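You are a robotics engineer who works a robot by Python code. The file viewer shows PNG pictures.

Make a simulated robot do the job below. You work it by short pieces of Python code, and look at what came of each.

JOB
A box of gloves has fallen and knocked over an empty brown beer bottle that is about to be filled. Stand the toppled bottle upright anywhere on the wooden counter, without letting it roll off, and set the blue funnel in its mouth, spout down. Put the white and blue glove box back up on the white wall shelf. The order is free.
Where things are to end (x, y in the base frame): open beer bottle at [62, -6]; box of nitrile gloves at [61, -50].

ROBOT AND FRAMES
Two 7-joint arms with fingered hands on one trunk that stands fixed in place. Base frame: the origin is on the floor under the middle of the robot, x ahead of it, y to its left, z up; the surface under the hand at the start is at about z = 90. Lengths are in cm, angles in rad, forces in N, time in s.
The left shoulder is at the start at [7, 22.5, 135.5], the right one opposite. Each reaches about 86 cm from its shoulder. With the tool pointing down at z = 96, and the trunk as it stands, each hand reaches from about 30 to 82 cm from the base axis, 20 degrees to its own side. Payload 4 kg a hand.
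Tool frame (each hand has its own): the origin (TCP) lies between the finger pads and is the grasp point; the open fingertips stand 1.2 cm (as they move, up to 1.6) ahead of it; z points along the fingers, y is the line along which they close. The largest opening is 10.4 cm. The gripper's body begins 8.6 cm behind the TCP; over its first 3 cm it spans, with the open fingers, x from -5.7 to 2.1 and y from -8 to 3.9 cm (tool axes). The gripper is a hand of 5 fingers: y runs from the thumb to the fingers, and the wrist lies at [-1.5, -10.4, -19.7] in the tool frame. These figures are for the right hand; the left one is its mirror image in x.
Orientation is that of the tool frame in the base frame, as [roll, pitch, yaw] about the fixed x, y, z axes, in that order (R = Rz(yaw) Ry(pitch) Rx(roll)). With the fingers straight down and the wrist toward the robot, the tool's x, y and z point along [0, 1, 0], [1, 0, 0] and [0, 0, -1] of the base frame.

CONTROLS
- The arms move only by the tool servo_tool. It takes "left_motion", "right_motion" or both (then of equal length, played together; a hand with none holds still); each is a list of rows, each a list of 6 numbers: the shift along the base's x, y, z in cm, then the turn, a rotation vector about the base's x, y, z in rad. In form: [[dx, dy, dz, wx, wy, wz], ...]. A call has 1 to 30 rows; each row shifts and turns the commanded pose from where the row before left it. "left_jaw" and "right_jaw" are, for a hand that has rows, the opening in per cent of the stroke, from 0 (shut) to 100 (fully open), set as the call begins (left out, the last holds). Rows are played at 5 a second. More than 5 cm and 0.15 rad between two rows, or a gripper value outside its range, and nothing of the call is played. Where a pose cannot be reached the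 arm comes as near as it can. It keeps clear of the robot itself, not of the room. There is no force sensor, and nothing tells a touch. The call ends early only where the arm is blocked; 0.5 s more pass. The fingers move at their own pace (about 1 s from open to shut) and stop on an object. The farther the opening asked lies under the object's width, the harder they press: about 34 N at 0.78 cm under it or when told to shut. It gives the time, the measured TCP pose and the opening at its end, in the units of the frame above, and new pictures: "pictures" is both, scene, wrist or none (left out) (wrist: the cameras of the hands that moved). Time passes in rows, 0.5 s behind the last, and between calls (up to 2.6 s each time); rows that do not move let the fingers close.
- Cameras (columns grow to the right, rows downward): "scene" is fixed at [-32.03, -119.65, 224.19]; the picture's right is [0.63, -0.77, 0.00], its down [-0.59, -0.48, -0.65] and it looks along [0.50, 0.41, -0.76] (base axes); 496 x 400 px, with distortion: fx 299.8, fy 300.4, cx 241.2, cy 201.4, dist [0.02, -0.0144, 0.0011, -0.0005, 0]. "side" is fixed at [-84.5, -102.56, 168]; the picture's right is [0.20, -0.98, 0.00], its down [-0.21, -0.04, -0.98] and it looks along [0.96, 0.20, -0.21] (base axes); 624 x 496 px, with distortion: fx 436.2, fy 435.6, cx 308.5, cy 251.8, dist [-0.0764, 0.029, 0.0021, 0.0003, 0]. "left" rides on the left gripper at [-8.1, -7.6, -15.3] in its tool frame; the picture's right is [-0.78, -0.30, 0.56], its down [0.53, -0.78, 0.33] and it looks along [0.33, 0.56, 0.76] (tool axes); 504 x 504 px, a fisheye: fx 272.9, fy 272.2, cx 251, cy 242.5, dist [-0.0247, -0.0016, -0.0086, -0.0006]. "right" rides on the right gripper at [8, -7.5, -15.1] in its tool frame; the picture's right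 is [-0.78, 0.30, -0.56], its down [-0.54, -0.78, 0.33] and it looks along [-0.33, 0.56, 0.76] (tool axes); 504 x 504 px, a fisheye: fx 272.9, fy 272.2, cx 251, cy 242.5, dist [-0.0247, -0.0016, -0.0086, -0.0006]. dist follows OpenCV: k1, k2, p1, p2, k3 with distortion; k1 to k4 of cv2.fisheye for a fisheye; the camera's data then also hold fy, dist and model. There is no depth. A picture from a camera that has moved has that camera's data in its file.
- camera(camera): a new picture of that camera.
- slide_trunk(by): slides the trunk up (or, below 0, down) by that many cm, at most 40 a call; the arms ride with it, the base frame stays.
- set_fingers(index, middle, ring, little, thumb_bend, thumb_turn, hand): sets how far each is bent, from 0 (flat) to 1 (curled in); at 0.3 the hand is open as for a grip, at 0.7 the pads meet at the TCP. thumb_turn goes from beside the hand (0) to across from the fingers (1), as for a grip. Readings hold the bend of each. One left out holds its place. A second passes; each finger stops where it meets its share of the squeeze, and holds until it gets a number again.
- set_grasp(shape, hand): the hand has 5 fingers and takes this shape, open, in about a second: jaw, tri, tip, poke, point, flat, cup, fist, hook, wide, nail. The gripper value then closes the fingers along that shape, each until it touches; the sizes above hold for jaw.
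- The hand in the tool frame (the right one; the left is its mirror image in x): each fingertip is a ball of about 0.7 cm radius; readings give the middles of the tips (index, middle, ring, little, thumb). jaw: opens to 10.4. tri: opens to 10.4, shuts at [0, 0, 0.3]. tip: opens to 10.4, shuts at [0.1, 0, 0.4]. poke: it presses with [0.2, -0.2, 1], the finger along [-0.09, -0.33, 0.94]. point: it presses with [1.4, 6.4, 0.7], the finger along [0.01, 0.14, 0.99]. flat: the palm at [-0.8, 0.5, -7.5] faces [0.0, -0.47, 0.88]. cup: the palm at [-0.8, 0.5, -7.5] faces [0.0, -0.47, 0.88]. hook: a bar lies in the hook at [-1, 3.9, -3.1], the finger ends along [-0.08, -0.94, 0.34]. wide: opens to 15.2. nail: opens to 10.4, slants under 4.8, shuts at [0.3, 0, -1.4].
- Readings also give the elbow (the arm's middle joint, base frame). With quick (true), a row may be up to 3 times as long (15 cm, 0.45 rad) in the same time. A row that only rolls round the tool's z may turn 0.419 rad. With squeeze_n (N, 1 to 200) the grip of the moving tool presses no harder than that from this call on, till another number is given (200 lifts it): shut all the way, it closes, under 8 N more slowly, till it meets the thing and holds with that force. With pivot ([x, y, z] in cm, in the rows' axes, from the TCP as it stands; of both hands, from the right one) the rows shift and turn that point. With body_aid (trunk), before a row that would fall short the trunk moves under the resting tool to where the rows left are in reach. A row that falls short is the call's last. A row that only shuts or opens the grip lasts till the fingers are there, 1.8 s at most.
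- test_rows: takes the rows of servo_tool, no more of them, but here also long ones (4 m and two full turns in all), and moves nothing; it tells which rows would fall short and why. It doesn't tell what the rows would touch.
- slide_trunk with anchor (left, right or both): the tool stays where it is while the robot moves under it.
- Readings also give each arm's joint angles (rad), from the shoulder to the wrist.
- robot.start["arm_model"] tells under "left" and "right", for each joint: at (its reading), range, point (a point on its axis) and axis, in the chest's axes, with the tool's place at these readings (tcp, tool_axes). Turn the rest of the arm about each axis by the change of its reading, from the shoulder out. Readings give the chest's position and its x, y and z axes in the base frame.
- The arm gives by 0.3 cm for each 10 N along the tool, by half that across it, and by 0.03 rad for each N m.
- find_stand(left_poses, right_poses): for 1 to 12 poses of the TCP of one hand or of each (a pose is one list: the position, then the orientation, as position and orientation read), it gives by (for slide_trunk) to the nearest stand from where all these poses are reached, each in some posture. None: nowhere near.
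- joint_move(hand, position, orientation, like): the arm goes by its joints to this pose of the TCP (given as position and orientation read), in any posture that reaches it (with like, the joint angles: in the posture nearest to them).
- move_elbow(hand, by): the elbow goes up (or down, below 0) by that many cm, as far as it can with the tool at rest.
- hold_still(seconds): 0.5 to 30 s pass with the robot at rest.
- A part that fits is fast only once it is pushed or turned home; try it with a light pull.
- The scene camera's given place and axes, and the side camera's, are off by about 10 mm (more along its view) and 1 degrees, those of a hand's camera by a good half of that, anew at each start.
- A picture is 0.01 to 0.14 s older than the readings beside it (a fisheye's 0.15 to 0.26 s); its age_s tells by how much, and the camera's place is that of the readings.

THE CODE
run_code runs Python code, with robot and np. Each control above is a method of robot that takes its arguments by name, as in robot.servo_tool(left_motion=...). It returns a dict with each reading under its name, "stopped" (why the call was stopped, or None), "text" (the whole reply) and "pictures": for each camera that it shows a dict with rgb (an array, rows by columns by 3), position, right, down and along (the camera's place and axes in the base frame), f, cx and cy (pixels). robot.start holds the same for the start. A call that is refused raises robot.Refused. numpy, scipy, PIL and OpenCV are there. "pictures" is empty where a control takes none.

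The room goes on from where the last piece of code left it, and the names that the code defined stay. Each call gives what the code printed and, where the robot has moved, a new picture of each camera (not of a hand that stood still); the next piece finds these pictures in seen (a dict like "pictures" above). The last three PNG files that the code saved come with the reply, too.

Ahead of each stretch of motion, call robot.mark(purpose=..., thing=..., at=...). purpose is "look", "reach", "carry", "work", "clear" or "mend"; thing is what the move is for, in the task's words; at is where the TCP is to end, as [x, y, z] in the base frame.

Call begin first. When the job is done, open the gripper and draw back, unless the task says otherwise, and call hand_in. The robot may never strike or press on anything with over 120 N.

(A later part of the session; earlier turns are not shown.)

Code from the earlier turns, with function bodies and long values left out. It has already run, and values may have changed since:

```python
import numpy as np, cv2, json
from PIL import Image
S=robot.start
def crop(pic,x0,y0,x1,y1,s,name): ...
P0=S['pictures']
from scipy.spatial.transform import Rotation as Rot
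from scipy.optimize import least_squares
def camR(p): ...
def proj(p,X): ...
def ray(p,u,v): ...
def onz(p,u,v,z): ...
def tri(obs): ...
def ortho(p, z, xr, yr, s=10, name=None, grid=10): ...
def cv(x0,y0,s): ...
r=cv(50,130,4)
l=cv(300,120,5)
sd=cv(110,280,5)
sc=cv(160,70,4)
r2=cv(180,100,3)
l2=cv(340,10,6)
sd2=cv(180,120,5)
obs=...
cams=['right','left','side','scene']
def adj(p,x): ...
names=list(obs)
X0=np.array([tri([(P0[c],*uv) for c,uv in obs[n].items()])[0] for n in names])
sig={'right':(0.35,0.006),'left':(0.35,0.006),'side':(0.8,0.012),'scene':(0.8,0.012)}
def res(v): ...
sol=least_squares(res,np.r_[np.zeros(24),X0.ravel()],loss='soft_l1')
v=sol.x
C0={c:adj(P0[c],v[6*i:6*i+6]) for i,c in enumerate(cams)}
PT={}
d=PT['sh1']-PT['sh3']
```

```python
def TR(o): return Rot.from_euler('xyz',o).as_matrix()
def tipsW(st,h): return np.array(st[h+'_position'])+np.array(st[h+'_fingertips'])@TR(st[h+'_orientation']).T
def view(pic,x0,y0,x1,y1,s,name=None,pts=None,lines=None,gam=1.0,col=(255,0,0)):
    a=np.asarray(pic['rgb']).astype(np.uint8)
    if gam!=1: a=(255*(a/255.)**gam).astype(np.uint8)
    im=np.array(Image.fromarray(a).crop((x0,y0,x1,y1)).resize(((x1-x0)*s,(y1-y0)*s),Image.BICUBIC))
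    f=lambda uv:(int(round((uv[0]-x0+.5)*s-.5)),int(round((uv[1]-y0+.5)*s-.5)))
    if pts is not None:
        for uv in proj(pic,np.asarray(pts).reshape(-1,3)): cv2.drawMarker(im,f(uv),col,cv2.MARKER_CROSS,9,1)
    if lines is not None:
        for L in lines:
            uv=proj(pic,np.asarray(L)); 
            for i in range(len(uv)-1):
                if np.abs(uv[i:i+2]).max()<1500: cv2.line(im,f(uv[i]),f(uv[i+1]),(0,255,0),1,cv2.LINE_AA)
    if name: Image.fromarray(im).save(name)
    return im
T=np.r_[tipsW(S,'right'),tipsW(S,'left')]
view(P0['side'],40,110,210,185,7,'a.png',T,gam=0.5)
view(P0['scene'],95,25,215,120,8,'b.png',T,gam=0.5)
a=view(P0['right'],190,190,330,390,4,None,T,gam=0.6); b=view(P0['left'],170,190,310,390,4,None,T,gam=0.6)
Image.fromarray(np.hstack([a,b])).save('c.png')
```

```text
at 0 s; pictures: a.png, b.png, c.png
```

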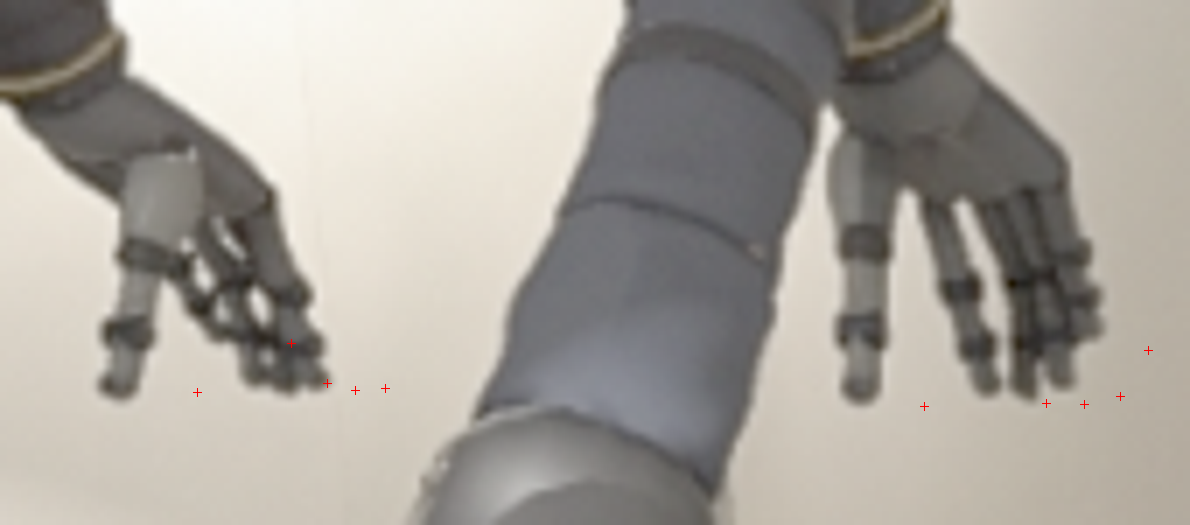

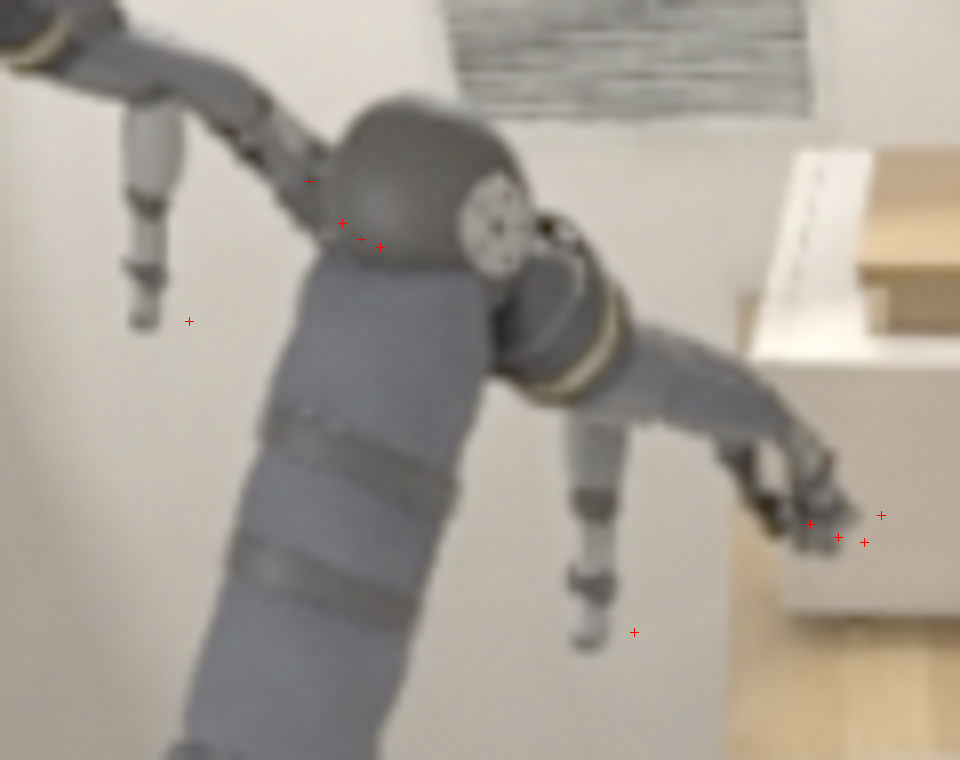

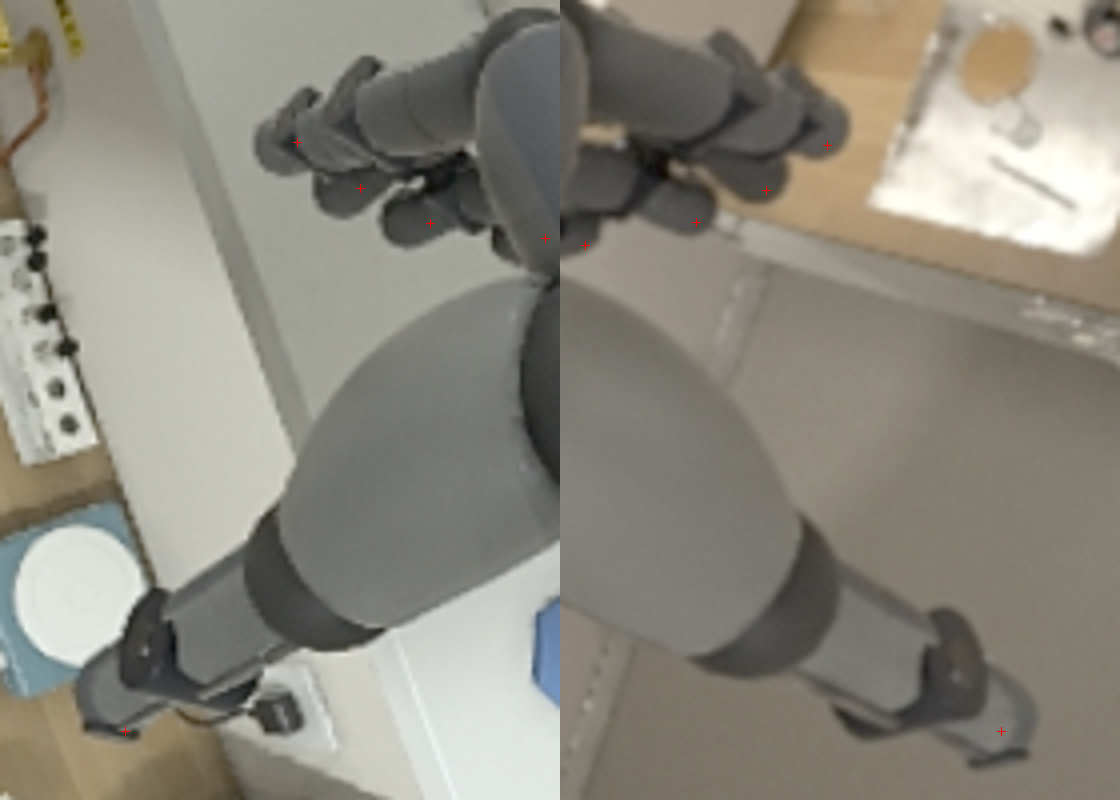

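```python
obs.pop('inc'); obs['C'].pop('right')
sa=cv(40,110,7); sb=cv(95,25,8); rc=cv(190,190,4); lc=cv(170,190,4)
TRt=tipsW(S,'right'); TLt=tipsW(S,'left')
anch=[('side',TRt[4],sa(861,384),.6),('side',TRt[0],sa(987,378),.6),('side',TRt[1],sa(1026,382),.6),('side',TRt[2],sa(1060,372),.6),('side',TLt[4],sa(119,382),.6),('side',TLt[0],sa(315,374),.8),
('scene',TRt[4],sb(589,636),.6),('scene',TLt[4],sb(145,316),.6),
('right',TRt[0],rc(281,143),1.5),('right',TRt[1],rc(338,193),1.5),('right',TRt[2],rc(408,221),1.5),('right',TRt[4],rc(108,702),2.5),
('left',TLt[0],lc(262,130),1.5),('left',TLt[1],lc(203,175),1.5),('left',TLt[2],lc(132,210),1.5),('left',TLt[4],lc(443,727),2.5)]
names=list(obs)
X0=np.array([PT[n] for n in names])
def res(v):
    out=[]; C={c:adj(P0[c],v[6*i:6*i+6]) for i,c in enumerate(cams)}
    X=v[24:].reshape(-1,3)
    for j,n in enumerate(names):
        for c,uv in obs[n].items(): out+=list((proj(C[c],X[j])-uv)/0.4)
    for c,Xa,uv,s_ in anch: out+=list((proj(C[c],Xa)-uv)/s_)
    for i,c in enumerate(cams): out+=list(v[6*i:6*i+3]/sig[c][0])+list(v[6*i+3:6*i+6]/sig[c][1])
    z=lambda n:X[names.index(n),2]
    out+=[(z('sh1')-z(n))/0.15 for n in('sh2','sh3','sh4')]
    return np.array(out)
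sol=least_squares(res,np.r_[np.zeros(24),X0.ravel()],loss='soft_l1')
v=sol.x; C0={c:adj(P0[c],v[6*i:6*i+6]) for i,c in enumerate(cams)}
for i,c in enumerate(cams): print(c,v[6*i:6*i+3],np.degrees(v[6*i+3:6*i+6]))
for j,n in enumerate(names):
    X=v[24:].reshape(-1,3)[j]; PT[n]=X
    print(n,X,[np.round(proj(C0[c],X)-uv,1).tolist() for c,uv in obs[n].items()])
print([(c,np.round(proj(C0[c],Xa)-uv,1).tolist()) for c,Xa,uv,s_ in anch])
for a,b in['AB','BC','CD','DA']: d=PT[b]-PT[a]; print(a,b,np.linalg.norm(d),np.degrees(np.arctan2(d[1],d[0])))
d=PT['sh1']-PT['sh3']; print(np.linalg.norm(d),np.degrees(np.arctan2(d[1],d[0])),np.linalg.norm(PT['sh1']-PT['sh2']))
v0=v[:24].copy()
```

```text
right [-0.68  0.21  1.49] [ 0.52  0.09 -0.18]
left [-0.02  0.04 -0.31] [0.34 0.21 0.14]
side [ 0.65  0.16 -0.26] [ 0.5   0.62 -0.98]
scene [ 0.82 -0.29  0.16] [-0.5  -0.36 -0.26]
A [ 49.78 -15.68  95.62] [[-0.3, -0.1], [0.2, -0.5], [-0.4, 0.0], [0.3, 0.4]]
B [ 64.94 -30.85  95.71] [[0.0, 0.0], [-0.1, 0.0], [0.2, -0.1], [-0.2, 0.2]]
C [ 56.55 -39.22  95.73] [[0.1, -0.0], [0.1, 0.1], [-0.1, -0.3]]
D [ 41.32 -23.97  95.84] [[0.2, -0.0], [0.1, 0.0], [-0.3, 0.1], [0.1, -0.1]]
ftip [ 47.61 -50.74 101.94] [[0.1, -0.1], [-0.0, 0.0], [-0.1, -0.1], [-0.1, 0.3]]
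sh1 [ 68.24 -28.21 147.52] [[-0.0, -0.6], [0.2, -0.1], [-0.1, 0.1], [-0.0, 0.3]]
sh2 [ 83.86 -43.75 147.59] [[-0.2, 0.1], [-0.1, 0.0], [1.0, 0.0], [-0.3, -0.1]]
sh3 [ -17.43 -113.59  147.44] [[0.1, -0.1], [-0.1, -0.0]]
sh4 [  -1.72 -129.19  147.6 ] [[-0.2, 0.1], [0.2, 0.2]]
pen [ 16.03 -49.52  90.43] [[-0.4, -0.0], [0.9, -0.1], [-0.4, 0.1]]
cap1 [ 69.89 -50.52  98.87] [[0.2, 0.1], [-0.2, 0.1], [-0.1, -0.0]]
cap4 [ 62.04 -57.25  99.05] [[0.3, 0.1], [-0.2, 0.1], [-0.1, -0.0]]
hole6 [ 57.61 -61.66  94.52] [[0.1, 0.1], [-0.2, 0.2], [0.1, -0.1]]
label [ 85.48 -42.48 106.92] [[-0.0, -0.1], [0.1, -0.1], [-0.1, 0.1]]
pet1 [ 39.32 -33.49  91.01] [[0.0, -0.1], [0.2, -0.1], [-0.2, 0.1], [0.1, -0.1]]
pet2 [ 29.48 -43.36  90.92] [[-0.1, 0.1], [-0.0, 0.1], [0.3, -0.3]]
beercap [  6.23 -70.06 112.01] [[0.0, 0.1], [0.1, 0.2], [0.0, -0.7]]
foil [101.42 -13.8   89.05] [[-0.2, -0.1], [0.0, 0.2], [0.5, -0.1]]
cyl [ 38.68 -71.02 148.33] [[-0.1, 0.0], [0.1, -0.1]]
cyltop [ 38.78 -71.42 172.97] [[-0.0, -0.0], [0.0, 0.0]]
[('side', [0.1, -0.1]), ('side', [-0.2, 0.3]), ('side', [-0.4, -0.2]), ('side', [-0.0, -0.0]), ('side', [0.4, -0.5]), ('side', [-0.1, -0.1]), ('scene', [0.2, -0.1]), ('scene', [0.1, 0.2]), ('right', [-0.5, 1.6]), ('right', [0.3, -0.2]), ('right', [-0.6, 0.8]), ('right', [2.5, -2.3]), ('left', [0.3, 0.4]), ('left', [-0.3, 0.4]), ('left', [-0.3, 0.0]), ('left', [-1.1, -0.7])]
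A B 21.450607589690183 -45.01151749877993
B C 11.849795472157727 -135.0900094639636
C D 21.55029431354205 134.97678189472882
D A 11.848032445064415 44.42832353617711
120.95181935651917 44.89966651422005 22.028586265953663
at 0 s; pictures: none, as the robot has not moved
```

```python
U=np.array([1,1,0])/2**.5; W=np.array([1,-1,0])/2**.5; Z=np.array([0,0,1.])
def uw(X): X=np.asarray(X); return np.array([X@U,X@W,X[2]])
a=ortho(C0['right'],92.5,(54,84),(-28,2),20,None,5); b=ortho(C0['left'],92.5,(54,84),(-28,2),20,None,5)
Image.fromarray(np.hstack([a,b])).save('a.png')
# box bottom corners from the side view
for n,uv in [('D',sd(248,520)),('C',sd(531,441))]:
    o,d=ray(C0['side'],*uv); t=np.dot(PT[n][:2]-o[:2],d[:2])/np.dot(d[:2],d[:2]); print(n,o+t*d)
for n,uv in [('D',sc(119,514)),('C',sc(268,506))]:
    o,d=ray(C0['scene'],*uv); t=np.dot(PT[n][:2]-o[:2],d[:2])/np.dot(d[:2],d[:2]); print(n,o+t*d)
view(C0['side'],210,340,265,398,16,'b.png',gam=0.7)
a=view(C0['right'],90,165,135,245,10,None,gam=0.9); b=view(C0['scene'],190,140,225,180,20,None,gam=1)
Image.fromarray(np.hstack([a,b])).save('c.png')
```

```text
D [ 41.42 -24.14  89.62]
C [ 56.56 -39.23  89.44]
D [ 41.06 -23.78  90.09]
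C [ 56.69 -39.36  89.46]
at 0 s; pictures: a.png, b.png, c.png
```

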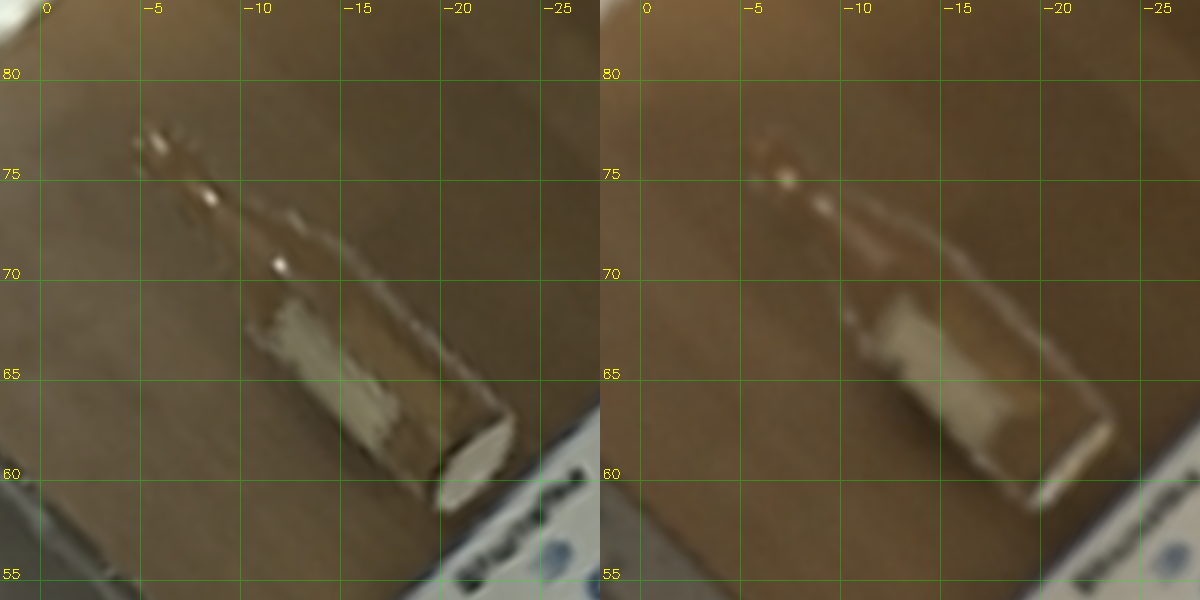

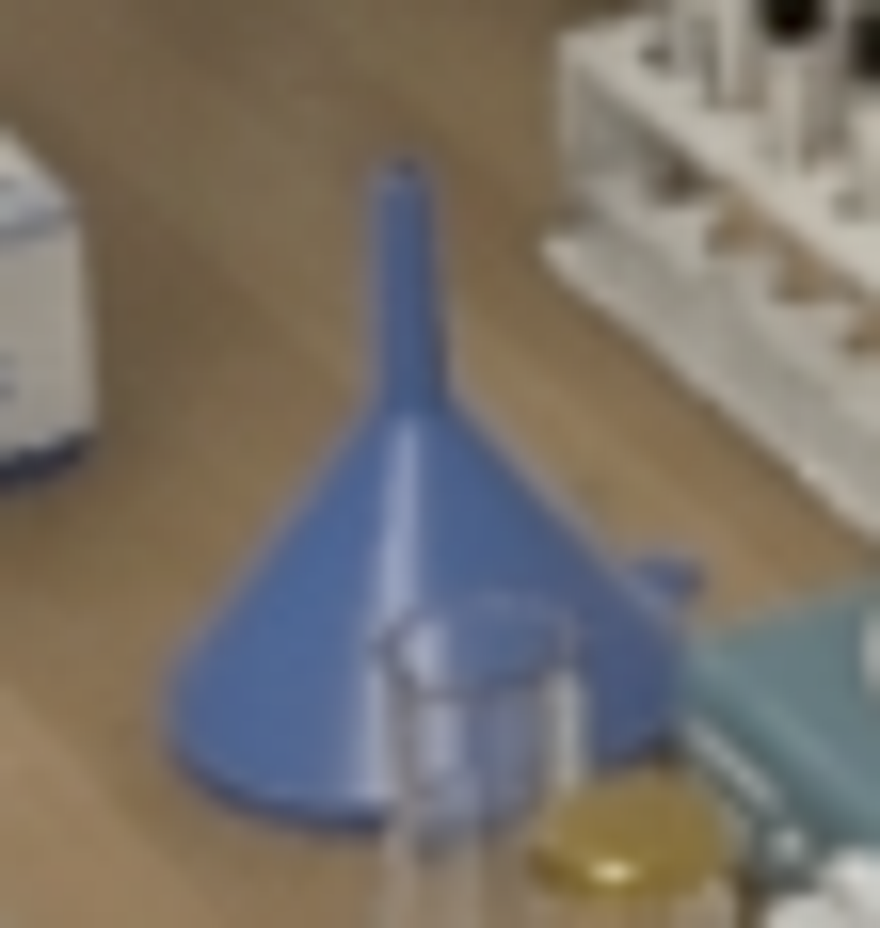

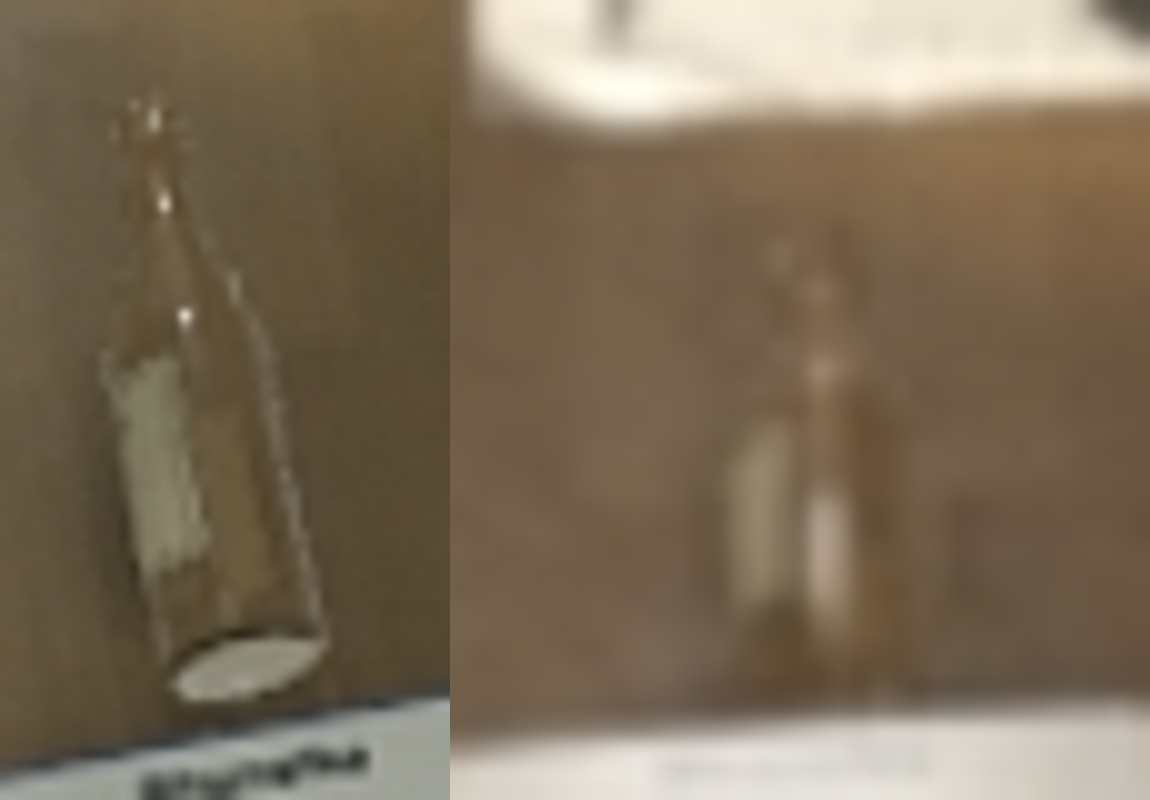

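```python
from scipy.interpolate import CubicSpline, PchipInterpolator
from scipy.spatial.transform import RotationSpline, Slerp
AM=S['arm_model']
def fk(h,q,chest=np.array([0,0,135.42])):
    m=AM[h]; Rm=np.eye(3); t=np.zeros(3); pts=[]
    for i in range(7):
        ax=np.array(m['axis'][i]); ax/=np.linalg.norm(ax); p=np.array(m['point'][i])
        pts.append(Rm@p+t+chest)
        Ri=Rot.from_rotvec(ax*(q[i]-m['at'][i])).as_matrix()
        t=Rm@(p-Ri@p)+t; Rm=Rm@Ri
    return Rm@np.array(m['tcp'])+t+chest, Rm@np.array(m['tool_axes']).T, np.array(pts)
def ik(h,p,R,q0,chest=np.array([0,0,135.42]),wq=0.05,qref=None):
    rg=np.array(AM[h]['range']); qref=q0 if qref is None else qref
    def f(q):
        a,b,_=fk(h,q,chest); return np.r_[a-p,30*Rot.from_matrix(b@R.T).as_rotvec(),wq*(q-qref)]
    s=least_squares(f,np.clip(q0,rg[:,0]+1e-3,rg[:,1]-1e-3),bounds=(rg[:,0],rg[:,1]))
    return s.x,np.linalg.norm(s.fun[:6])
def frame(y,z):
    z=np.array(z,float); z/=np.linalg.norm(z); y=np.array(y,float); y-=z*(y@z); y/=np.linalg.norm(y); return np.array([np.cross(y,z),y,z]).T
def hd(a,el=0): a=np.radians(a); el=np.radians(el); return np.array([np.cos(a)*np.cos(el),np.sin(a)*np.cos(el),np.sin(el)])
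def eul(R): return Rot.from_matrix(R).as_euler('xyz').tolist()
def path(keys,vmax=4.0,wmax=0.125,ease=True):
    """keys: [(p,R)...] -> list of poses on a flowing path"""
    P=np.array([k[0] for k in keys],float); Rs=Rot.from_matrix(np.array([k[1] for k in keys]))
    seg=[max(np.linalg.norm(P[i+1]-P[i])/vmax,(Rs[i+1]*Rs[i].inv()).magnitude()/wmax,1e-3) for i in range(len(P)-1)]
    s=np.r_[0,np.cumsum(seg)]
    fp=PchipInterpolator(s,P) if len(P)>2 else (lambda t:P[0]+np.outer(t/s[-1],P[1]-P[0]))
    fr=Slerp(s,Rs)
    tt=np.linspace(0,s[-1],600); pp=fp(tt); rr=fr(tt)
    ds=np.maximum(np.linalg.norm(np.diff(pp,axis=0),axis=1)/vmax,(rr[1:]*rr[:-1].inv()).magnitude()/wmax); L=np.r_[0,np.cumsum(ds)]
    n=max(1,int(np.ceil(L[-1]+(1.3 if ease else 0))))
    w_=np.ones(n)
    if ease and n>=3: w_[0]=0.5; w_[-1]=0.4
    if ease and n>=6: w_[-2]=0.8
    c=np.cumsum(w_)/w_.sum()*L[-1]; t=np.clip(np.interp(c,L,tt),0,s[-1])
    return [(a,b) for a,b in zip(fp(t),fr(t).as_matrix())]
def rows_of(start,poses):
    out=[]; p,R=start
    for a,b in poses:
        out.append([float(x) for x in np.r_[a-p,Rot.from_matrix(b@R.T).as_rotvec()]]); p,R=a,b
    return out
def pose(st,h='right'): return np.array(st[h+'_position'],float),TR(st[h+'_orientation'])
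def sim(poses,q,h='right',chest=np.array([0,0,135.42]),every=2):
    q=np.array(q,float)
    for i,(a,b) in enumerate(poses):
        q,e=ik(h,a,b,q,chest); 
        if i%every==0 or i==len(poses)-1 or e>0.3:
            pts=fk(h,q,chest)[2]; print(i,a,'q',q,'e%.2f'%e,'elb',pts[3],'wr',pts[5])
    return q
Bb=np.array([61.0,-21.7,92.6]); G=Bb+9.5*U
Rg=frame(W,-Z)
cur=pose(S)
pre=G+np.array([0,0,14])-1*W
ps=path([cur,(np.array([52,-22,135.]),Rot.from_rotvec([0,0,-0.5]).as_matrix()@cur[1]),(pre,Rg)])
print(len(ps)); q=sim(ps,S['right_joint angles'])
r_=robot.test_rows(right_motion=rows_of(cur,ps+path([(pre,Rg),(G,Rg)]))); print(r_['text'])
```

```text
20
0 [ 33.6  -39.58 164.46] q [ 0.23  2.43  0.51  1.23  2.31 -1.74  0.15] e0.00 elb [  2.91 -43.35 160.75] wr [ 23.15 -40.82 184.19]
2 [ 37.33 -35.3  158.93] q [ 0.23  2.42  0.47  1.51  2.27 -1.55  0.4 ] e0.00 elb [  2.81 -43.51 160.59] wr [ 26.8  -35.55 178.65]
4 [ 41.05 -31.32 153.16] q [ 0.18  2.47  0.44  1.71  2.23 -1.37  0.64] e0.00 elb [  4.05 -42.32 161.71] wr [ 30.55 -30.57 172.89]
6 [ 44.78 -27.71 147.17] q [ 0.07  2.57  0.42  1.84  2.17 -1.18  0.89] e0.00 elb [  6.77 -39.77 163.61] wr [ 34.4  -25.95 166.9 ]
8 [ 48.53 -24.52 140.95] q [-0.16  2.57  0.56  1.91  1.96 -1.16  1.22] e0.00 elb [ 13.02 -39.56 163.08] wr [ 38.37 -21.75 160.68]
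10 [ 52.28 -21.82 134.52] q [-0.45  2.57  0.73  1.91  1.73 -1.23  1.52] e0.00 elb [ 20.62 -39.33 160.39] wr [ 42.43 -18.08 154.25]
12 [ 55.98 -19.47 127.91] q [-0.79  2.57  0.94  1.84  1.5  -1.34  1.71] e0.00 elb [ 28.05 -39.1  154.73] wr [ 46.41 -15.06 147.64]
14 [ 59.6  -17.41 121.17] q [-1.15  2.57  1.18  1.74  1.25 -1.48  1.8 ] e0.70 elb [ 33.49 -38.9  146.41] wr [ 49.92 -13.1  140.99]
15 [ 61.39 -16.51 117.75] q [-1.15  2.57  1.09  1.74  1.24 -1.37  1.86] e2.97 elb [ 33.52 -38.97 146.24] wr [ 50.44 -14.21 138.11]
16 [ 63.16 -15.69 114.29] q [-1.15  2.57  1.    1.74  1.22 -1.26  1.92] e5.41 elb [ 33.54 -39.04 146.08] wr [ 50.81 -15.46 135.56]
17 [ 64.92 -14.98 110.81] q [-1.15  2.57  0.92  1.73  1.2  -1.17  1.98] e8.02 elb [ 33.54 -39.12 145.94] wr [ 51.07 -16.79 133.31]
18 [ 66.32 -14.49 108.01] q [-1.15  2.57  0.86  1.73  1.19 -1.09  2.02] e10.21 elb [ 33.54 -39.18 145.85] wr [ 51.2  -17.87 131.73]
19 [ 67.01 -14.28 106.6 ] q [-1.15  2.57  0.84  1.73  1.18 -1.06  2.04] e11.33 elb [ 33.54 -39.21 145.8 ] wr [ 51.25 -18.41 131.  ]
right hand would fall short: row 15, 16, 17, 18, 19, 20, 22, 23, 24 (row 15: joint 1, 2 at its end (1 is at the shoulder); short by 0.9 cm and 0.017 rad; another posture of the arm reaches the last pose; with body_aid the robot looks for a place from which the rows are in reach)
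right fingertips at the last pose, as now bent (base frame): [[72.2, -18.6, 92.3], [71.0, -19.9, 92.2], [69.8, -21.1, 92.6], [68.6, -22.0, 94.5], [63.5, -10.8, 92.4]]
at 0 s; pictures: scene, side
```

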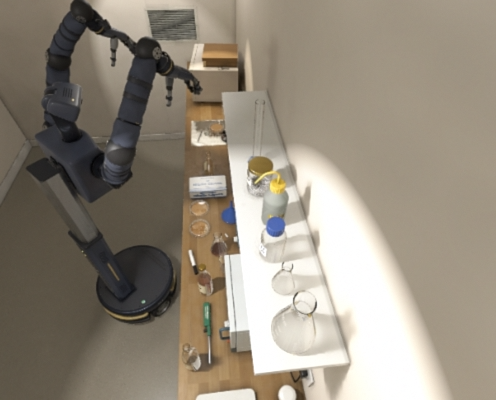

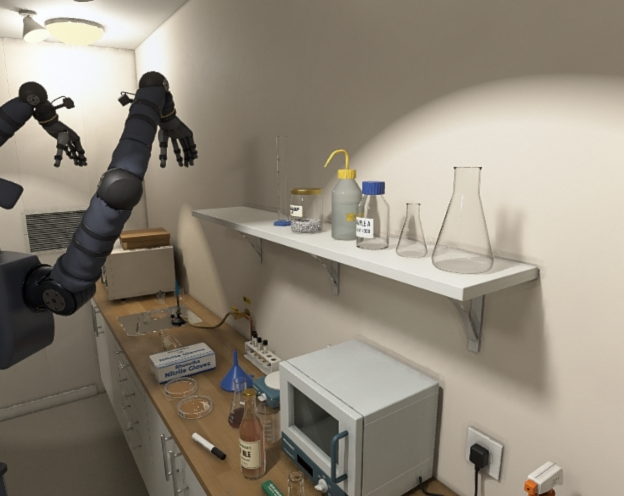

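```python
rng=np.random.default_rng(0)
def sols(p,R,h='right',chest=np.array([0,0,135.42]),n=60):
    rg=np.array(AM[h]['range']); out=[]
    for _ in range(n):
        q0=rg[:,0]+rng.random(7)*(rg[:,1]-rg[:,0]); q0[1]=rng.uniform(-0.2,1.4); q0[2]=rng.uniform(-1.2,1.2); q0[3]=1.2
        q,e=ik(h,p,R,q0,chest,wq=0.01)
        if e<0.1 and q[1]<1.57: out.append((q,fk(h,q,chest)[2][3]))
    out.sort(key=lambda a:(a[0][5]>0,a[1][2]))
    res_=[]
    for q,el in out:
        if not res_ or np.abs(res_[-1][0]-q).max()>0.35: res_.append((q,el))
    return res_
def hs(head,el,up=True):
    z=hd(head,el); y=hd(head-90) if up else hd(head+90); return frame(y,z)
K={'bpick':(G,Rg),'bplace':(np.array([62,-6,99.1]),hs(45,0)),'xpick':(np.array([53.15,-27.43,93.5]),frame(U,-Z)),
'xplace':(np.array([61,-50,151.5]),frame(W,-Z)),'fpick':(np.array([47.6,-50.8,97.5]),hs(0,-25)),'fplace':(np.array([62,-6,114.5]),hs(-20,25,False))}
for k,(p,R) in K.items():
    print(k)
    for q,el in sols(p,R,n=40):
        if el[1]<-18: print('  ',q,el)
```

```text
bpick
   [ 0.76 -0.   -0.56  0.94 -0.24 -1.41  1.27] [ 30.95 -21.42 112.68]
   [ 0.83  0.08 -0.79  0.94 -0.04 -1.42  1.38] [ 32.25 -23.87 114.15]
   [ 1.17  0.22 -1.6   0.94  0.64 -1.31  1.76] [ 36.99 -27.72 122.58]
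   [ 0.97  0.18 -1.15  0.94 -2.86  1.4  -1.58] [ 34.49 -26.64 117.57]
   [ 1.19  0.22 -1.65  0.94 -2.47  1.3  -1.36] [ 37.23 -27.69 123.14]
   [ 1.37  0.16 -2.07  0.94 -2.14  1.15 -1.22] [ 38.99 -26.17 128.04]
bplace
   [ 0.08 -0.01 -0.3   1.4  -2.11 -0.19 -2.58] [ 11.38 -21.58 102.68]
   [ 0.05 -0.1  -0.19  1.4  -2.65 -0.12 -2.14] [ 10.72 -18.98 102.77]
   [ 0.27  0.31 -0.8   1.4  -1.45 -0.57 -2.8 ] [ 16.85 -31.05 105.07]
   [ 0.48  0.43 -1.17  1.4  -1.24 -0.81 -2.71] [ 21.79 -34.69 108.52]
   [ 0.8   0.48 -1.68  1.4  -0.98 -1.09 -2.54] [ 28.44 -35.85 114.13]
   [ 1.07  0.39 -2.12  1.4  -0.74 -1.3  -2.35] [ 33.74 -33.52 119.47]
   [ 0.07 -0.02 -0.28  1.4   0.97  0.18  0.61] [ 11.26 -21.17 102.67]
   [ 0.05 -0.11 -0.17  1.4   0.35  0.12  1.12] [ 10.63 -18.53 102.81]
   [ 0.11  0.09 -0.43  1.4   1.33  0.29  0.39] [ 12.49 -24.51 102.9 ]
   [ 0.16  0.17 -0.56  1.4   1.49  0.39  0.33] [ 13.87 -27.14 103.43]
   [ 0.44  0.42 -1.11  1.4   1.87  0.78  0.41] [ 21.02 -34.29 107.93]
   [ 0.69  0.48 -1.51  1.4   2.07  1.    0.54] [ 26.26 -35.91 112.17]
xpick
   [ 0.29  0.13  0.28  1.6   0.6  -1.57 -0.97] [ 18.19 -27.35 104.71]
   [ 0.26  0.49 -0.09  1.6   0.92 -1.3  -0.7 ] [ 16.33 -37.8  107.66]
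   [ 0.33  0.73 -0.39  1.6   1.11 -1.08 -0.55] [ 16.83 -43.9  112.26]
   [ 0.67  1.   -1.02  1.6   1.35 -0.73 -0.39] [ 19.87 -49.25 120.93]
   [ 1.03  1.05 -1.52  1.6   1.5  -0.53 -0.34] [ 22.49 -50.17 126.2 ]
   [ 1.31  1.03 -1.92  1.6   1.64 -0.38 -0.34] [ 24.75 -49.83 130.03]
   [ 1.69  0.86 -2.52  1.6   2.47 -0.11 -0.91] [ 29.38 -46.77 136.49]
   [ 0.42 -0.15  0.6   1.6  -2.86  1.71  1.87] [ 21.89 -18.74 106.16]
   [ 0.25  0.4   0.    1.6  -2.29  1.37  2.38] [ 16.5  -35.38 106.52]
   [ 0.43  0.86 -0.63  1.6  -1.93  0.93  2.67] [ 17.86 -46.79 115.84]
   [ 0.93  1.05 -1.38  1.6  -1.68  0.58  2.79] [ 21.75 -50.08 124.81]
   [ 1.71 -0.13  2.57  1.6   2.01  1.05  0.62] [ 39.74 -19.26 138.5 ]
xplace
   [ 1.89  0.38 -0.04  0.68 -0.33 -1.91  0.17] [ 35.47 -34.76 146.86]
   [ 1.92  0.22  0.46  0.68 -0.87 -1.8   0.02] [ 36.41 -30.5  148.18]
   [ 2.01  0.61 -0.87  0.68  0.53 -1.88  0.46] [ 31.62 -40.21 148.54]
   [ 1.94  0.19  0.55  0.68 -0.97 -1.78 -0.  ] [ 36.41 -29.75 148.63]
   [ 2.04  0.63 -0.98  0.68  0.63 -1.86  0.49] [ 31.05 -40.63 149.01]
   [ 2.19  0.68 -1.42  0.68  1.01 -1.77  0.58] [ 28.85 -41.57 151.25]
   [ 2.07  0.06  1.08  0.68 -1.52 -1.59 -0.07] [ 35.27 -26.34 152.11]
   [ 2.25  0.68 -1.61  0.68  1.16 -1.72  0.6 ] [ 28.   -41.62 152.31]
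   [ 2.14  0.04  1.27  0.68 -1.72 -1.52 -0.06] [ 34.45 -25.65 153.54]
   [ 2.46  0.61 -2.3   0.68  1.71 -1.52  0.63] [ 25.49 -40.11 156.4 ]
   [ 2.31  0.03  1.79  0.68 -2.24 -1.35  0.01] [ 31.58 -25.46 157.31]
   [ 1.89  0.37  0.02  0.68  2.76  1.9  -2.99] [ 35.64 -34.32 146.91]
   [ 1.96  0.57 -0.66  0.68 -2.81  1.9  -2.75] [ 32.69 -39.22 147.76]
   [ 2.06  0.64 -1.05  0.68 -2.45  1.85 -2.64] [ 30.69 -40.85 149.33]
   [ 2.2   0.68 -1.46  0.68 -2.11  1.76 -2.56] [ 28.7  -41.59 151.44]
   [ 2.32  0.67 -1.82  0.68 -1.82  1.66 -2.52] [ 27.13 -41.45 153.52]
   [ 2.46  0.61 -2.29  0.68 -1.44  1.53 -2.51] [ 25.51 -40.14 156.36]
fpick
   [-0.09 -0.11  0.7   1.84  0.   -0.47  1.27] [  5.46 -20.3  102.48]
   [-0.2   0.04  0.55  1.84 -0.22 -0.49  1.67] [  2.26 -24.8  102.79]
   [-0.31  0.28  0.34  1.84 -0.47 -0.59  2.2 ] [ -0.93 -32.38 104.9 ]
   [-0.4   0.74 -0.01  1.84 -0.61 -0.86  2.84] [ -0.69 -44.7  112.18]
   [-0.23  1.14 -0.49  1.84 -0.54 -1.1  -3.  ] [  5.38 -52.07 120.77]
   [ 0.23  1.3  -1.11  1.84 -0.47 -1.21 -2.78] [ 10.29 -53.76 125.26]
   [ 0.69  1.32 -1.66  1.84 -0.42 -1.27 -2.66] [ 13.32 -53.95 127.53]
   [ 1.42  0.01  2.57  1.84  0.41 -1.28 -1.1 ] [ 39.32 -23.84 128.71]
   [-0.22  0.08  0.51  1.84  2.86  0.51 -1.36] [  1.49 -26.18 103.04]
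   [-0.38  0.53  0.16  1.84  2.56  0.73 -0.57] [ -1.71 -39.34 108.36]
   [-0.18  1.17 -0.58  1.84  2.61  1.12  0.18] [  6.22 -52.51 121.63]
fplace
   [ 0.12  0.   -0.41  1.67 -2.62 -0.15  0.81] [ 12.88 -21.76 102.91]
   [ 0.09 -0.09 -0.32  1.67  2.86 -0.13  1.53] [ 11.84 -19.03 102.91]
   [ 0.23  0.19 -0.63  1.67 -1.84 -0.34  0.21] [ 16.09 -27.67 104.08]
   [ 0.46  0.4  -0.99  1.67 -1.51 -0.66  0.14] [ 21.76 -33.83 108.13]
   [ 0.79  0.51 -1.45  1.67 -1.28 -0.99  0.23] [ 28.3  -36.9  114.68]
   [ 1.25  0.43 -2.06  1.67 -0.97 -1.38  0.43] [ 35.76 -34.77 124.78]
   [ 1.56  0.15 -2.57  1.67 -0.6  -1.7   0.74] [ 39.76 -26.37 133.57]
   [ 0.09 -0.09 -0.32  1.67 -0.27  0.13 -1.62] [ 11.85 -19.05 102.91]
   [ 0.13  0.02 -0.43  1.67  0.64  0.16 -2.44] [ 13.11 -22.3  102.94]
   [ 0.19  0.13 -0.55  1.67  1.15  0.26 -2.84] [ 14.86 -25.72 103.49]
   [ 0.41  0.37 -0.92  1.67  1.59  0.6  -3.  ] [ 20.62 -32.89 107.17]
   [ 0.72  0.5  -1.35  1.67  1.82  0.92 -2.94] [ 26.99 -36.6  113.22]
at 0 s; pictures: none, as the robot has not moved
```

```python
qs=np.array(S['right_joint angles'])
def handpts(p,R):
    L=np.array([[0.6,7.4,1],[-5,7,-1],[0,-6.8,1],[2.4,7,-6],[-5.8,6,-6],[8,-7.5,-15.1],[-1.5,-10.4,-19.7]]); return p+L@R.T
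def jsim(q0,q1,n=11):
    p0=fk('right',q0)[0]; p1=fk('right',q1)[0]; d=(p1-p0)/np.linalg.norm(p1-p0)
    for t in np.linspace(0,1,n):
        p,R,pts=fk('right',q0+(q1-q0)*t); H=handpts(p,R)
        dev=np.linalg.norm((p-p0)-d*((p-p0)@d))
        print('%.1f'%t,'tcp',p,'uw',uw(p)[:2],'dev%.0f'%dev,'maxw %.0f'%(H@W).max(),'zdir',R[:,2],'elb',pts[3],'wr',pts[5])
pre=G+np.array([0,0,16])-3*W-2*U
for q0 in ([0.9,0.1,-0.8,1.0,0,-1.5,1.4],[1.4,0.3,-1.7,1.0,0.7,-1.4,1.7]):
    q1,e=ik('right',pre,Rg,np.array(q0)); print(q1,e); jsim(qs,q1)
```

```text
[ 0.93  0.18 -0.76  1.41  0.08 -1.89  1.3 ] 8.629139018305511e-05
0.0 tcp [ 32.58 -40.64 165.78] uw [-5.7  51.78] dev0 maxw 60 zdir [ 0.  0. -1.] elb [  3.1  -43.12 160.96] wr [ 22.13 -42.17 185.5 ]
0.1 tcp [ 32.81 -51.64 158.82] uw [-13.32  59.72] dev13 maxw 68 zdir [-0.03  0.15 -0.99] elb [  2.95 -48.49 155.43] wr [ 22.88 -53.22 178.8 ]
0.2 tcp [ 33.64 -59.44 149.18] uw [-18.24  65.82] dev24 maxw 74 zdir [-0.07  0.29 -0.96] elb [  3.92 -52.47 149.  ] wr [ 25.19 -61.46 169.79]
0.3 tcp [ 35.47 -63.5  138.2 ] uw [-19.83  69.98] dev33 maxw 79 zdir [-0.12  0.39 -0.91] elb [  6.06 -54.84 142.15] wr [ 29.19 -66.21 159.5 ]
0.4 tcp [ 38.37 -63.84 127.27] uw [-18.01  72.28] dev38 maxw 81 zdir [-0.19  0.45 -0.87] elb [  9.29 -55.46 135.38] wr [ 34.65 -67.03 149.09]
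0.5 tcp [ 42.25 -60.85 117.57] uw [-13.15  72.9 ] dev39 maxw 82 zdir [-0.27  0.47 -0.84] elb [ 13.39 -54.3  129.18] wr [ 41.02 -63.85 139.69]
0.6 tcp [ 46.89 -55.1  109.95] uw [-5.8  72.12] dev37 maxw 82 zdir [-0.34  0.42 -0.84] elb [ 18.06 -51.43 123.94] wr [ 47.49 -56.95 132.23]
0.7 tcp [ 51.96 -47.17 104.99] uw [ 3.39 70.09] dev32 maxw 79 zdir [-0.37  0.33 -0.87] elb [ 22.9 -47.  120. ] wr [ 53.09 -46.94 127.32]
0.8 tcp [ 57.02 -37.5  103.03] uw [13.8  66.83] dev24 maxw 76 zdir [-0.33  0.21 -0.92] elb [ 27.47 -41.27 117.53] wr [ 56.85 -34.7  125.22]
0.9 tcp [ 61.4  -26.42 104.23] uw [24.74 62.1 ] dev13 maxw 70 zdir [-0.21  0.09 -0.97] elb [ 31.32 -34.53 116.59] wr [ 57.91 -21.32 125.73]
1.0 tcp [ 64.18 -14.28 108.6 ] uw [35.29 55.48] dev0 maxw 63 zdir [-0. -0. -1.] elb [ 34.07 -27.17 117.07] wr [ 55.74  -7.96 128.32]
[ 1.45  0.39 -1.61  1.41  0.85 -1.63  1.82] 8.319394245439839e-05
0.0 tcp [ 32.58 -40.64 165.78] uw [-5.7  51.78] dev0 maxw 60 zdir [ 0.  0. -1.] elb [  3.1  -43.12 160.96] wr [ 22.13 -42.17 185.5 ]
0.1 tcp [ 32.26 -51.29 159.07] uw [-13.46  59.08] dev13 maxw 68 zdir [ 0.    0.23 -0.97] elb [  1.83 -48.16 155.6 ] wr [ 21.83 -53.91 178.67]
0.2 tcp [ 33.19 -58.45 149.47] uw [-17.86  64.8 ] dev23 maxw 73 zdir [ 0.    0.42 -0.91] elb [  2.16 -52.02 149.47] wr [ 23.64 -62.6  169.27]
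0.3 tcp [ 35.77 -61.44 138.57] uw [-18.15  68.74] dev31 maxw 78 zdir [-0.02  0.57 -0.82] elb [  4.19 -54.5  143.19] wr [ 27.89 -67.28 158.67]
0.4 tcp [ 39.81 -60.29 127.98] uw [-14.48  70.78] dev34 maxw 80 zdir [-0.07  0.65 -0.76] elb [  7.81 -55.47 137.37] wr [ 34.25 -67.48 148.41]
0.5 tcp [ 44.69 -55.64 118.99] uw [-7.74 70.94] dev34 maxw 80 zdir [-0.15  0.68 -0.72] elb [ 12.71 -54.91 132.56] wr [ 41.75 -63.23 139.82]
0.6 tcp [ 49.71 -48.55 112.32] uw [ 0.82 69.48] dev30 maxw 79 zdir [-0.23  0.64 -0.73] elb [ 18.41 -52.87 129.19] wr [ 49.07 -55.12 133.69]
0.7 tcp [ 54.35 -40.16 108.17] uw [10.03 66.82] dev24 maxw 76 zdir [-0.3   0.53 -0.79] elb [ 24.36 -49.46 127.49] wr [ 54.86 -44.17 130.16]
0.8 tcp [ 58.35 -31.36 106.37] uw [19.08 63.44] dev17 maxw 73 zdir [-0.29  0.37 -0.88] elb [ 29.95 -44.89 127.48] wr [ 58.07 -31.73 128.73]
0.9 tcp [ 61.65 -22.69 106.63] uw [27.55 59.64] dev9 maxw 68 zdir [-0.2   0.18 -0.96] elb [ 34.65 -39.39 129.  ] wr [ 58.27 -19.22 128.46]
1.0 tcp [ 64.18 -14.28 108.6 ] uw [35.29 55.48] dev0 maxw 63 zdir [-0. -0. -1.] elb [ 38.01 -33.25 131.7 ] wr [ 55.74  -7.96 128.32]
at 0 s; pictures: none, as the robot has not moved
```

```python
print({k:v for k,v in r_.items() if k not in('pictures','text')})
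def test(poses,start=None,h='right'):
    start=start or CUR
    # thin out to 30 rows if need be
    if len(poses)>30:
        idx=np.unique(np.round(np.linspace(0,len(poses)-1,31)).astype(int))[1:]; poses=[poses[i] for i in idx]
    t=robot.test_rows(**{h+'_motion':rows_of(start,poses)})['text']
    return t.split('\n')[0]
CUR=pose(S)
R0=CUR[1]; rz=lambda a:Rot.from_rotvec([0,0,np.radians(a)]).as_matrix()
for via in ([33,-42,125],[38,-42,120],[42,-40,118],[30,-35,125],[40,-45,112],[33,-48,115],[25,-45,125]):
    ps=path([CUR,(np.array(via,float),R0),(pre,Rg),(G,Rg)])
    print(via,len(ps),test(ps))
```

```text
{'stopped': None, 'right hand would fall short': 'row 15, 16, 17, 18, 19, 20, 22, 23, 24 (row 15: joint 1, 2 at its end (1 is at the shoulder); short by 0.9 cm and 0.017 rad; another posture of the arm reaches the last pose; with body_aid the robot looks for a place from which the rows are in reach)', 'right fingertips at the last pose, as now bent (base frame)': [[72.2, -18.6, 92.3], [71.0, -19.9, 92.2], [69.8, -21.1, 92.6], [68.6, -22.0, 94.5], [63.5, -10.8, 92.4]]}
[33, -42, 125] 28 every row is in reach
[38, -42, 120] 28 every row is in reach
[42, -40, 118] 27 every row is in reach
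[30, -35, 125] 27 right hand would fall short: row 10, 11, 12, 13 (row 10: joint 4 at its end (1 is at the shoulder); short by 0.6 cm and 0.0 rad; another posture of the arm reaches the last pose; with body_aid the robot looks for a place from which the rows are in reach)
[40, -45, 112] 30 every row is in reach
[33, -48, 115] 31 every row is in reach
[25, -45, 125] 30 right hand would fall short: row 13, 14, 15, 16, 17, 18 (row 13: joint 4 at its end (1 is at the shoulder); short by 2.0 cm and 0.035 rad; another posture of the arm reaches the last pose; with body_aid the robot looks for a place from which the rows are in reach)
at 0 s; pictures: scene, side
```

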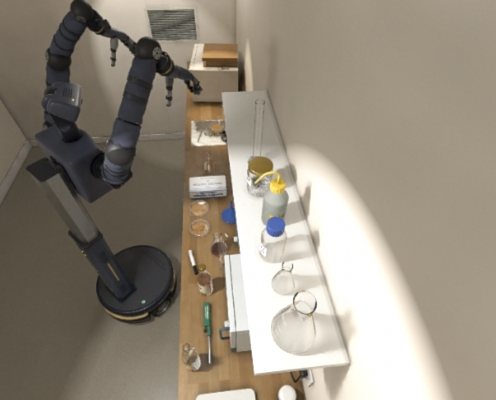

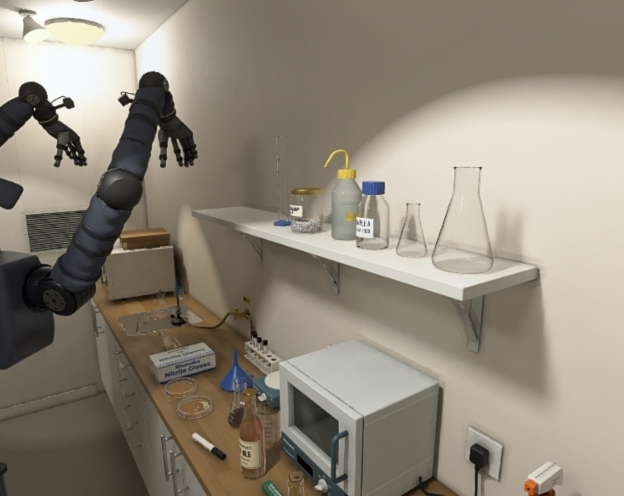

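```python
pre=G+np.array([0,0,13])-2*W-3*U
for via,a in (([42,-38,122],0),([45,-38,122],0),([45,-35,120],0),([48,-33,118],0),([42,-38,125],-15),([42,-40,122],-20),([45,-36,120],-20),([40,-40,130],-15),([40,-40,125],-15)):
    ps=path([CUR,(np.array(via,float),rz(a)@R0),(pre,Rg),(G,Rg)])
    print(via,a,len(ps),test(ps)[:150])
print()
base=path([CUR,(np.array([40,-41,121.]),rz(-10)@R0),(pre,Rg),(G,Rg)],vmax=8,wmax=0.3,ease=False)
for head in (20,30,45,55):
    Rp=hs(head,0); Pp=np.array([62,-6,99.1])
    mid=Slerp([0,1],Rot.from_matrix([Rg,Rp]))
    ps=path([(G,Rg),(G+[0,0,4],Rg),(np.array([65,-10.5,104]),mid(0.5).as_matrix()),(Pp+[0,0,3.5],Rp),(Pp,Rp)],vmax=6,wmax=0.2,ease=False)
    print(head,len(base+ps),test(base+ps)[:200])
```

```text
[42, -38, 122] 0 26 every row is in reach
[45, -38, 122] 0 25 every row is in reach
[45, -35, 120] 0 25 every row is in reach
[48, -33, 118] 0 25 every row is in reach
[42, -38, 125] -15 25 every row is in reach
[42, -40, 122] -20 26 every row is in reach
[45, -36, 120] -20 25 every row is in reach
[40, -40, 130] -15 25 every row is in reach
[40, -40, 125] -15 26 every row is in reach

20 23 right hand would fall short: row 23 (row 23: joint 7 at its end (1 is at the shoulder); short by 3.0 cm and 0.07 rad; another posture of the arm reaches the last pose; with body_aid the robot looks fo
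30 23 right hand would fall short: row 23 (row 23: joint 7 at its end (1 is at the shoulder); short by 2.8 cm and 0.052 rad; another posture of the arm reaches the last pose; with body_aid the robot looks f
45 23 right hand would fall short: row 23 (row 23: the arm would meet the robot's body; short by 1.9 cm and 0.035 rad; another posture of the arm reaches the last pose; with body_aid the robot looks for a p
55 23 every row is in reach
at 0 s; pictures: scene, side
```

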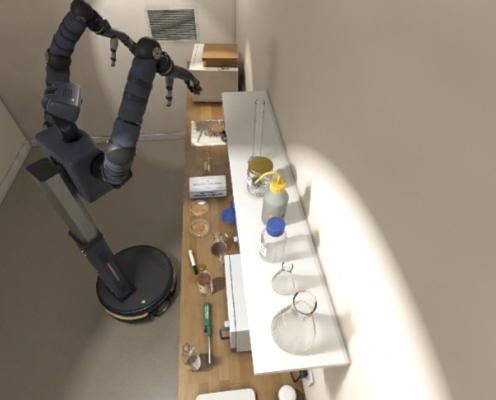

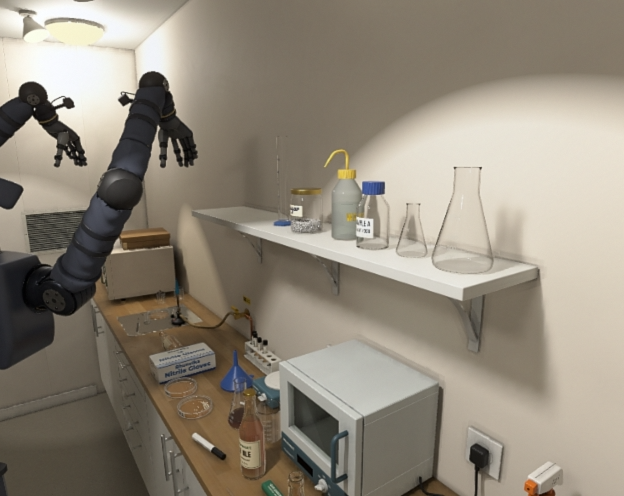

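```python
XC=np.mean([PT[k] for k in 'ABCD'],0); print(XC,uw(XC))
def fromuw(u,w,z): return u*U+w*W+z*Z
Rx=frame(U,-Z); Gx=np.array([XC[0],XC[1],92.8])
prex=Gx+[0,0,13]-1*U-1*W
app=path([CUR,(np.array([42,-37,126.]),rz(25)@R0),(prex,Rx)])
print(len(app),test(app+path([(prex,Rx),(Gx,Rx)])))
base=path([CUR,(np.array([42,-37,126.]),rz(25)@R0),(prex,Rx),(Gx,Rx)],vmax=8,wmax=0.3,ease=False)
Sx=np.array([61,-50,150.7])
keys=[(Gx,Rx),(Gx+[0,0,7]-0.5*W,Rx),(fromuw(14,53,125),rz(-45)@Rx),(fromuw(10,54,149),rz(-85)@Rx),(fromuw(9,62,155),Rg),(Sx+[0,0,3.5],Rg),(Sx,Rg)]
ps=path(keys,vmax=6,wmax=0.2,ease=False)
print(len(base+ps),test(base+ps))
q,_=ik('right',Gx,Rx,np.array([0.3,0.6,-0.3,1.6,1.0,-1.2,-0.6])); sim(ps,q)
```

```text
[ 53.15 -27.43  95.73] [18.18 56.98 95.73]
18 every row is in reach
25 every row is in reach
0 [ 52.88 -27.09  98.65] q [ 0.32  0.67 -0.23  1.71  1.04 -1.28 -0.51] e0.00 elb [ 17.15 -42.57 111.23] wr [ 46.56 -35.53 118.37]
2 [ 50.85 -27.17 110.19] q [ 0.39  0.71 -0.13  2.03  0.91 -1.54  0.02] e0.00 elb [ 18.43 -43.89 112.99] wr [ 42.18 -33.17 129.91]
4 [ 47.94 -27.46 121.56] q [ 0.67  0.71 -0.13  2.22  0.85 -1.96  0.48] e0.00 elb [ 24.2  -43.76 116.89] wr [ 37.72 -30.07 141.28]
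6 [ 46.42 -28.12 133.17] q [ 1.4   1.   -0.7   2.15  1.21 -2.01  1.07] e0.00 elb [ 25.9  -49.53 133.68] wr [ 35.91 -27.26 152.89]
8 [ 45.4  -29.89 144.72] q [ 2.27  0.98 -1.46  1.88  1.5  -2.01  1.31] e0.00 elb [ 22.18 -48.74 148.55] wr [ 35.71 -25.73 164.44]
10 [ 48.14 -35.06 154.02] q [ 2.57  0.82 -1.77  1.44  1.51 -2.01  1.15] e0.00 elb [ 20.37 -45.17 155.4 ] wr [ 39.53 -28.98 173.74]
12 [ 55.63 -43.86 154.89] q [ 2.47  0.73 -1.84  1.    1.38 -1.83  0.82] e0.00 elb [ 23.41 -43.08 155.39] wr [ 47.19 -37.55 174.61]
14 [ 61.  -50.  150.7] q [ 2.33  0.69 -1.87  0.73  1.36 -1.65  0.65] e0.00 elb [ 26.63 -42.09 153.38] wr [ 52.56 -43.68 170.42]
at 0 s; pictures: scene, side
```

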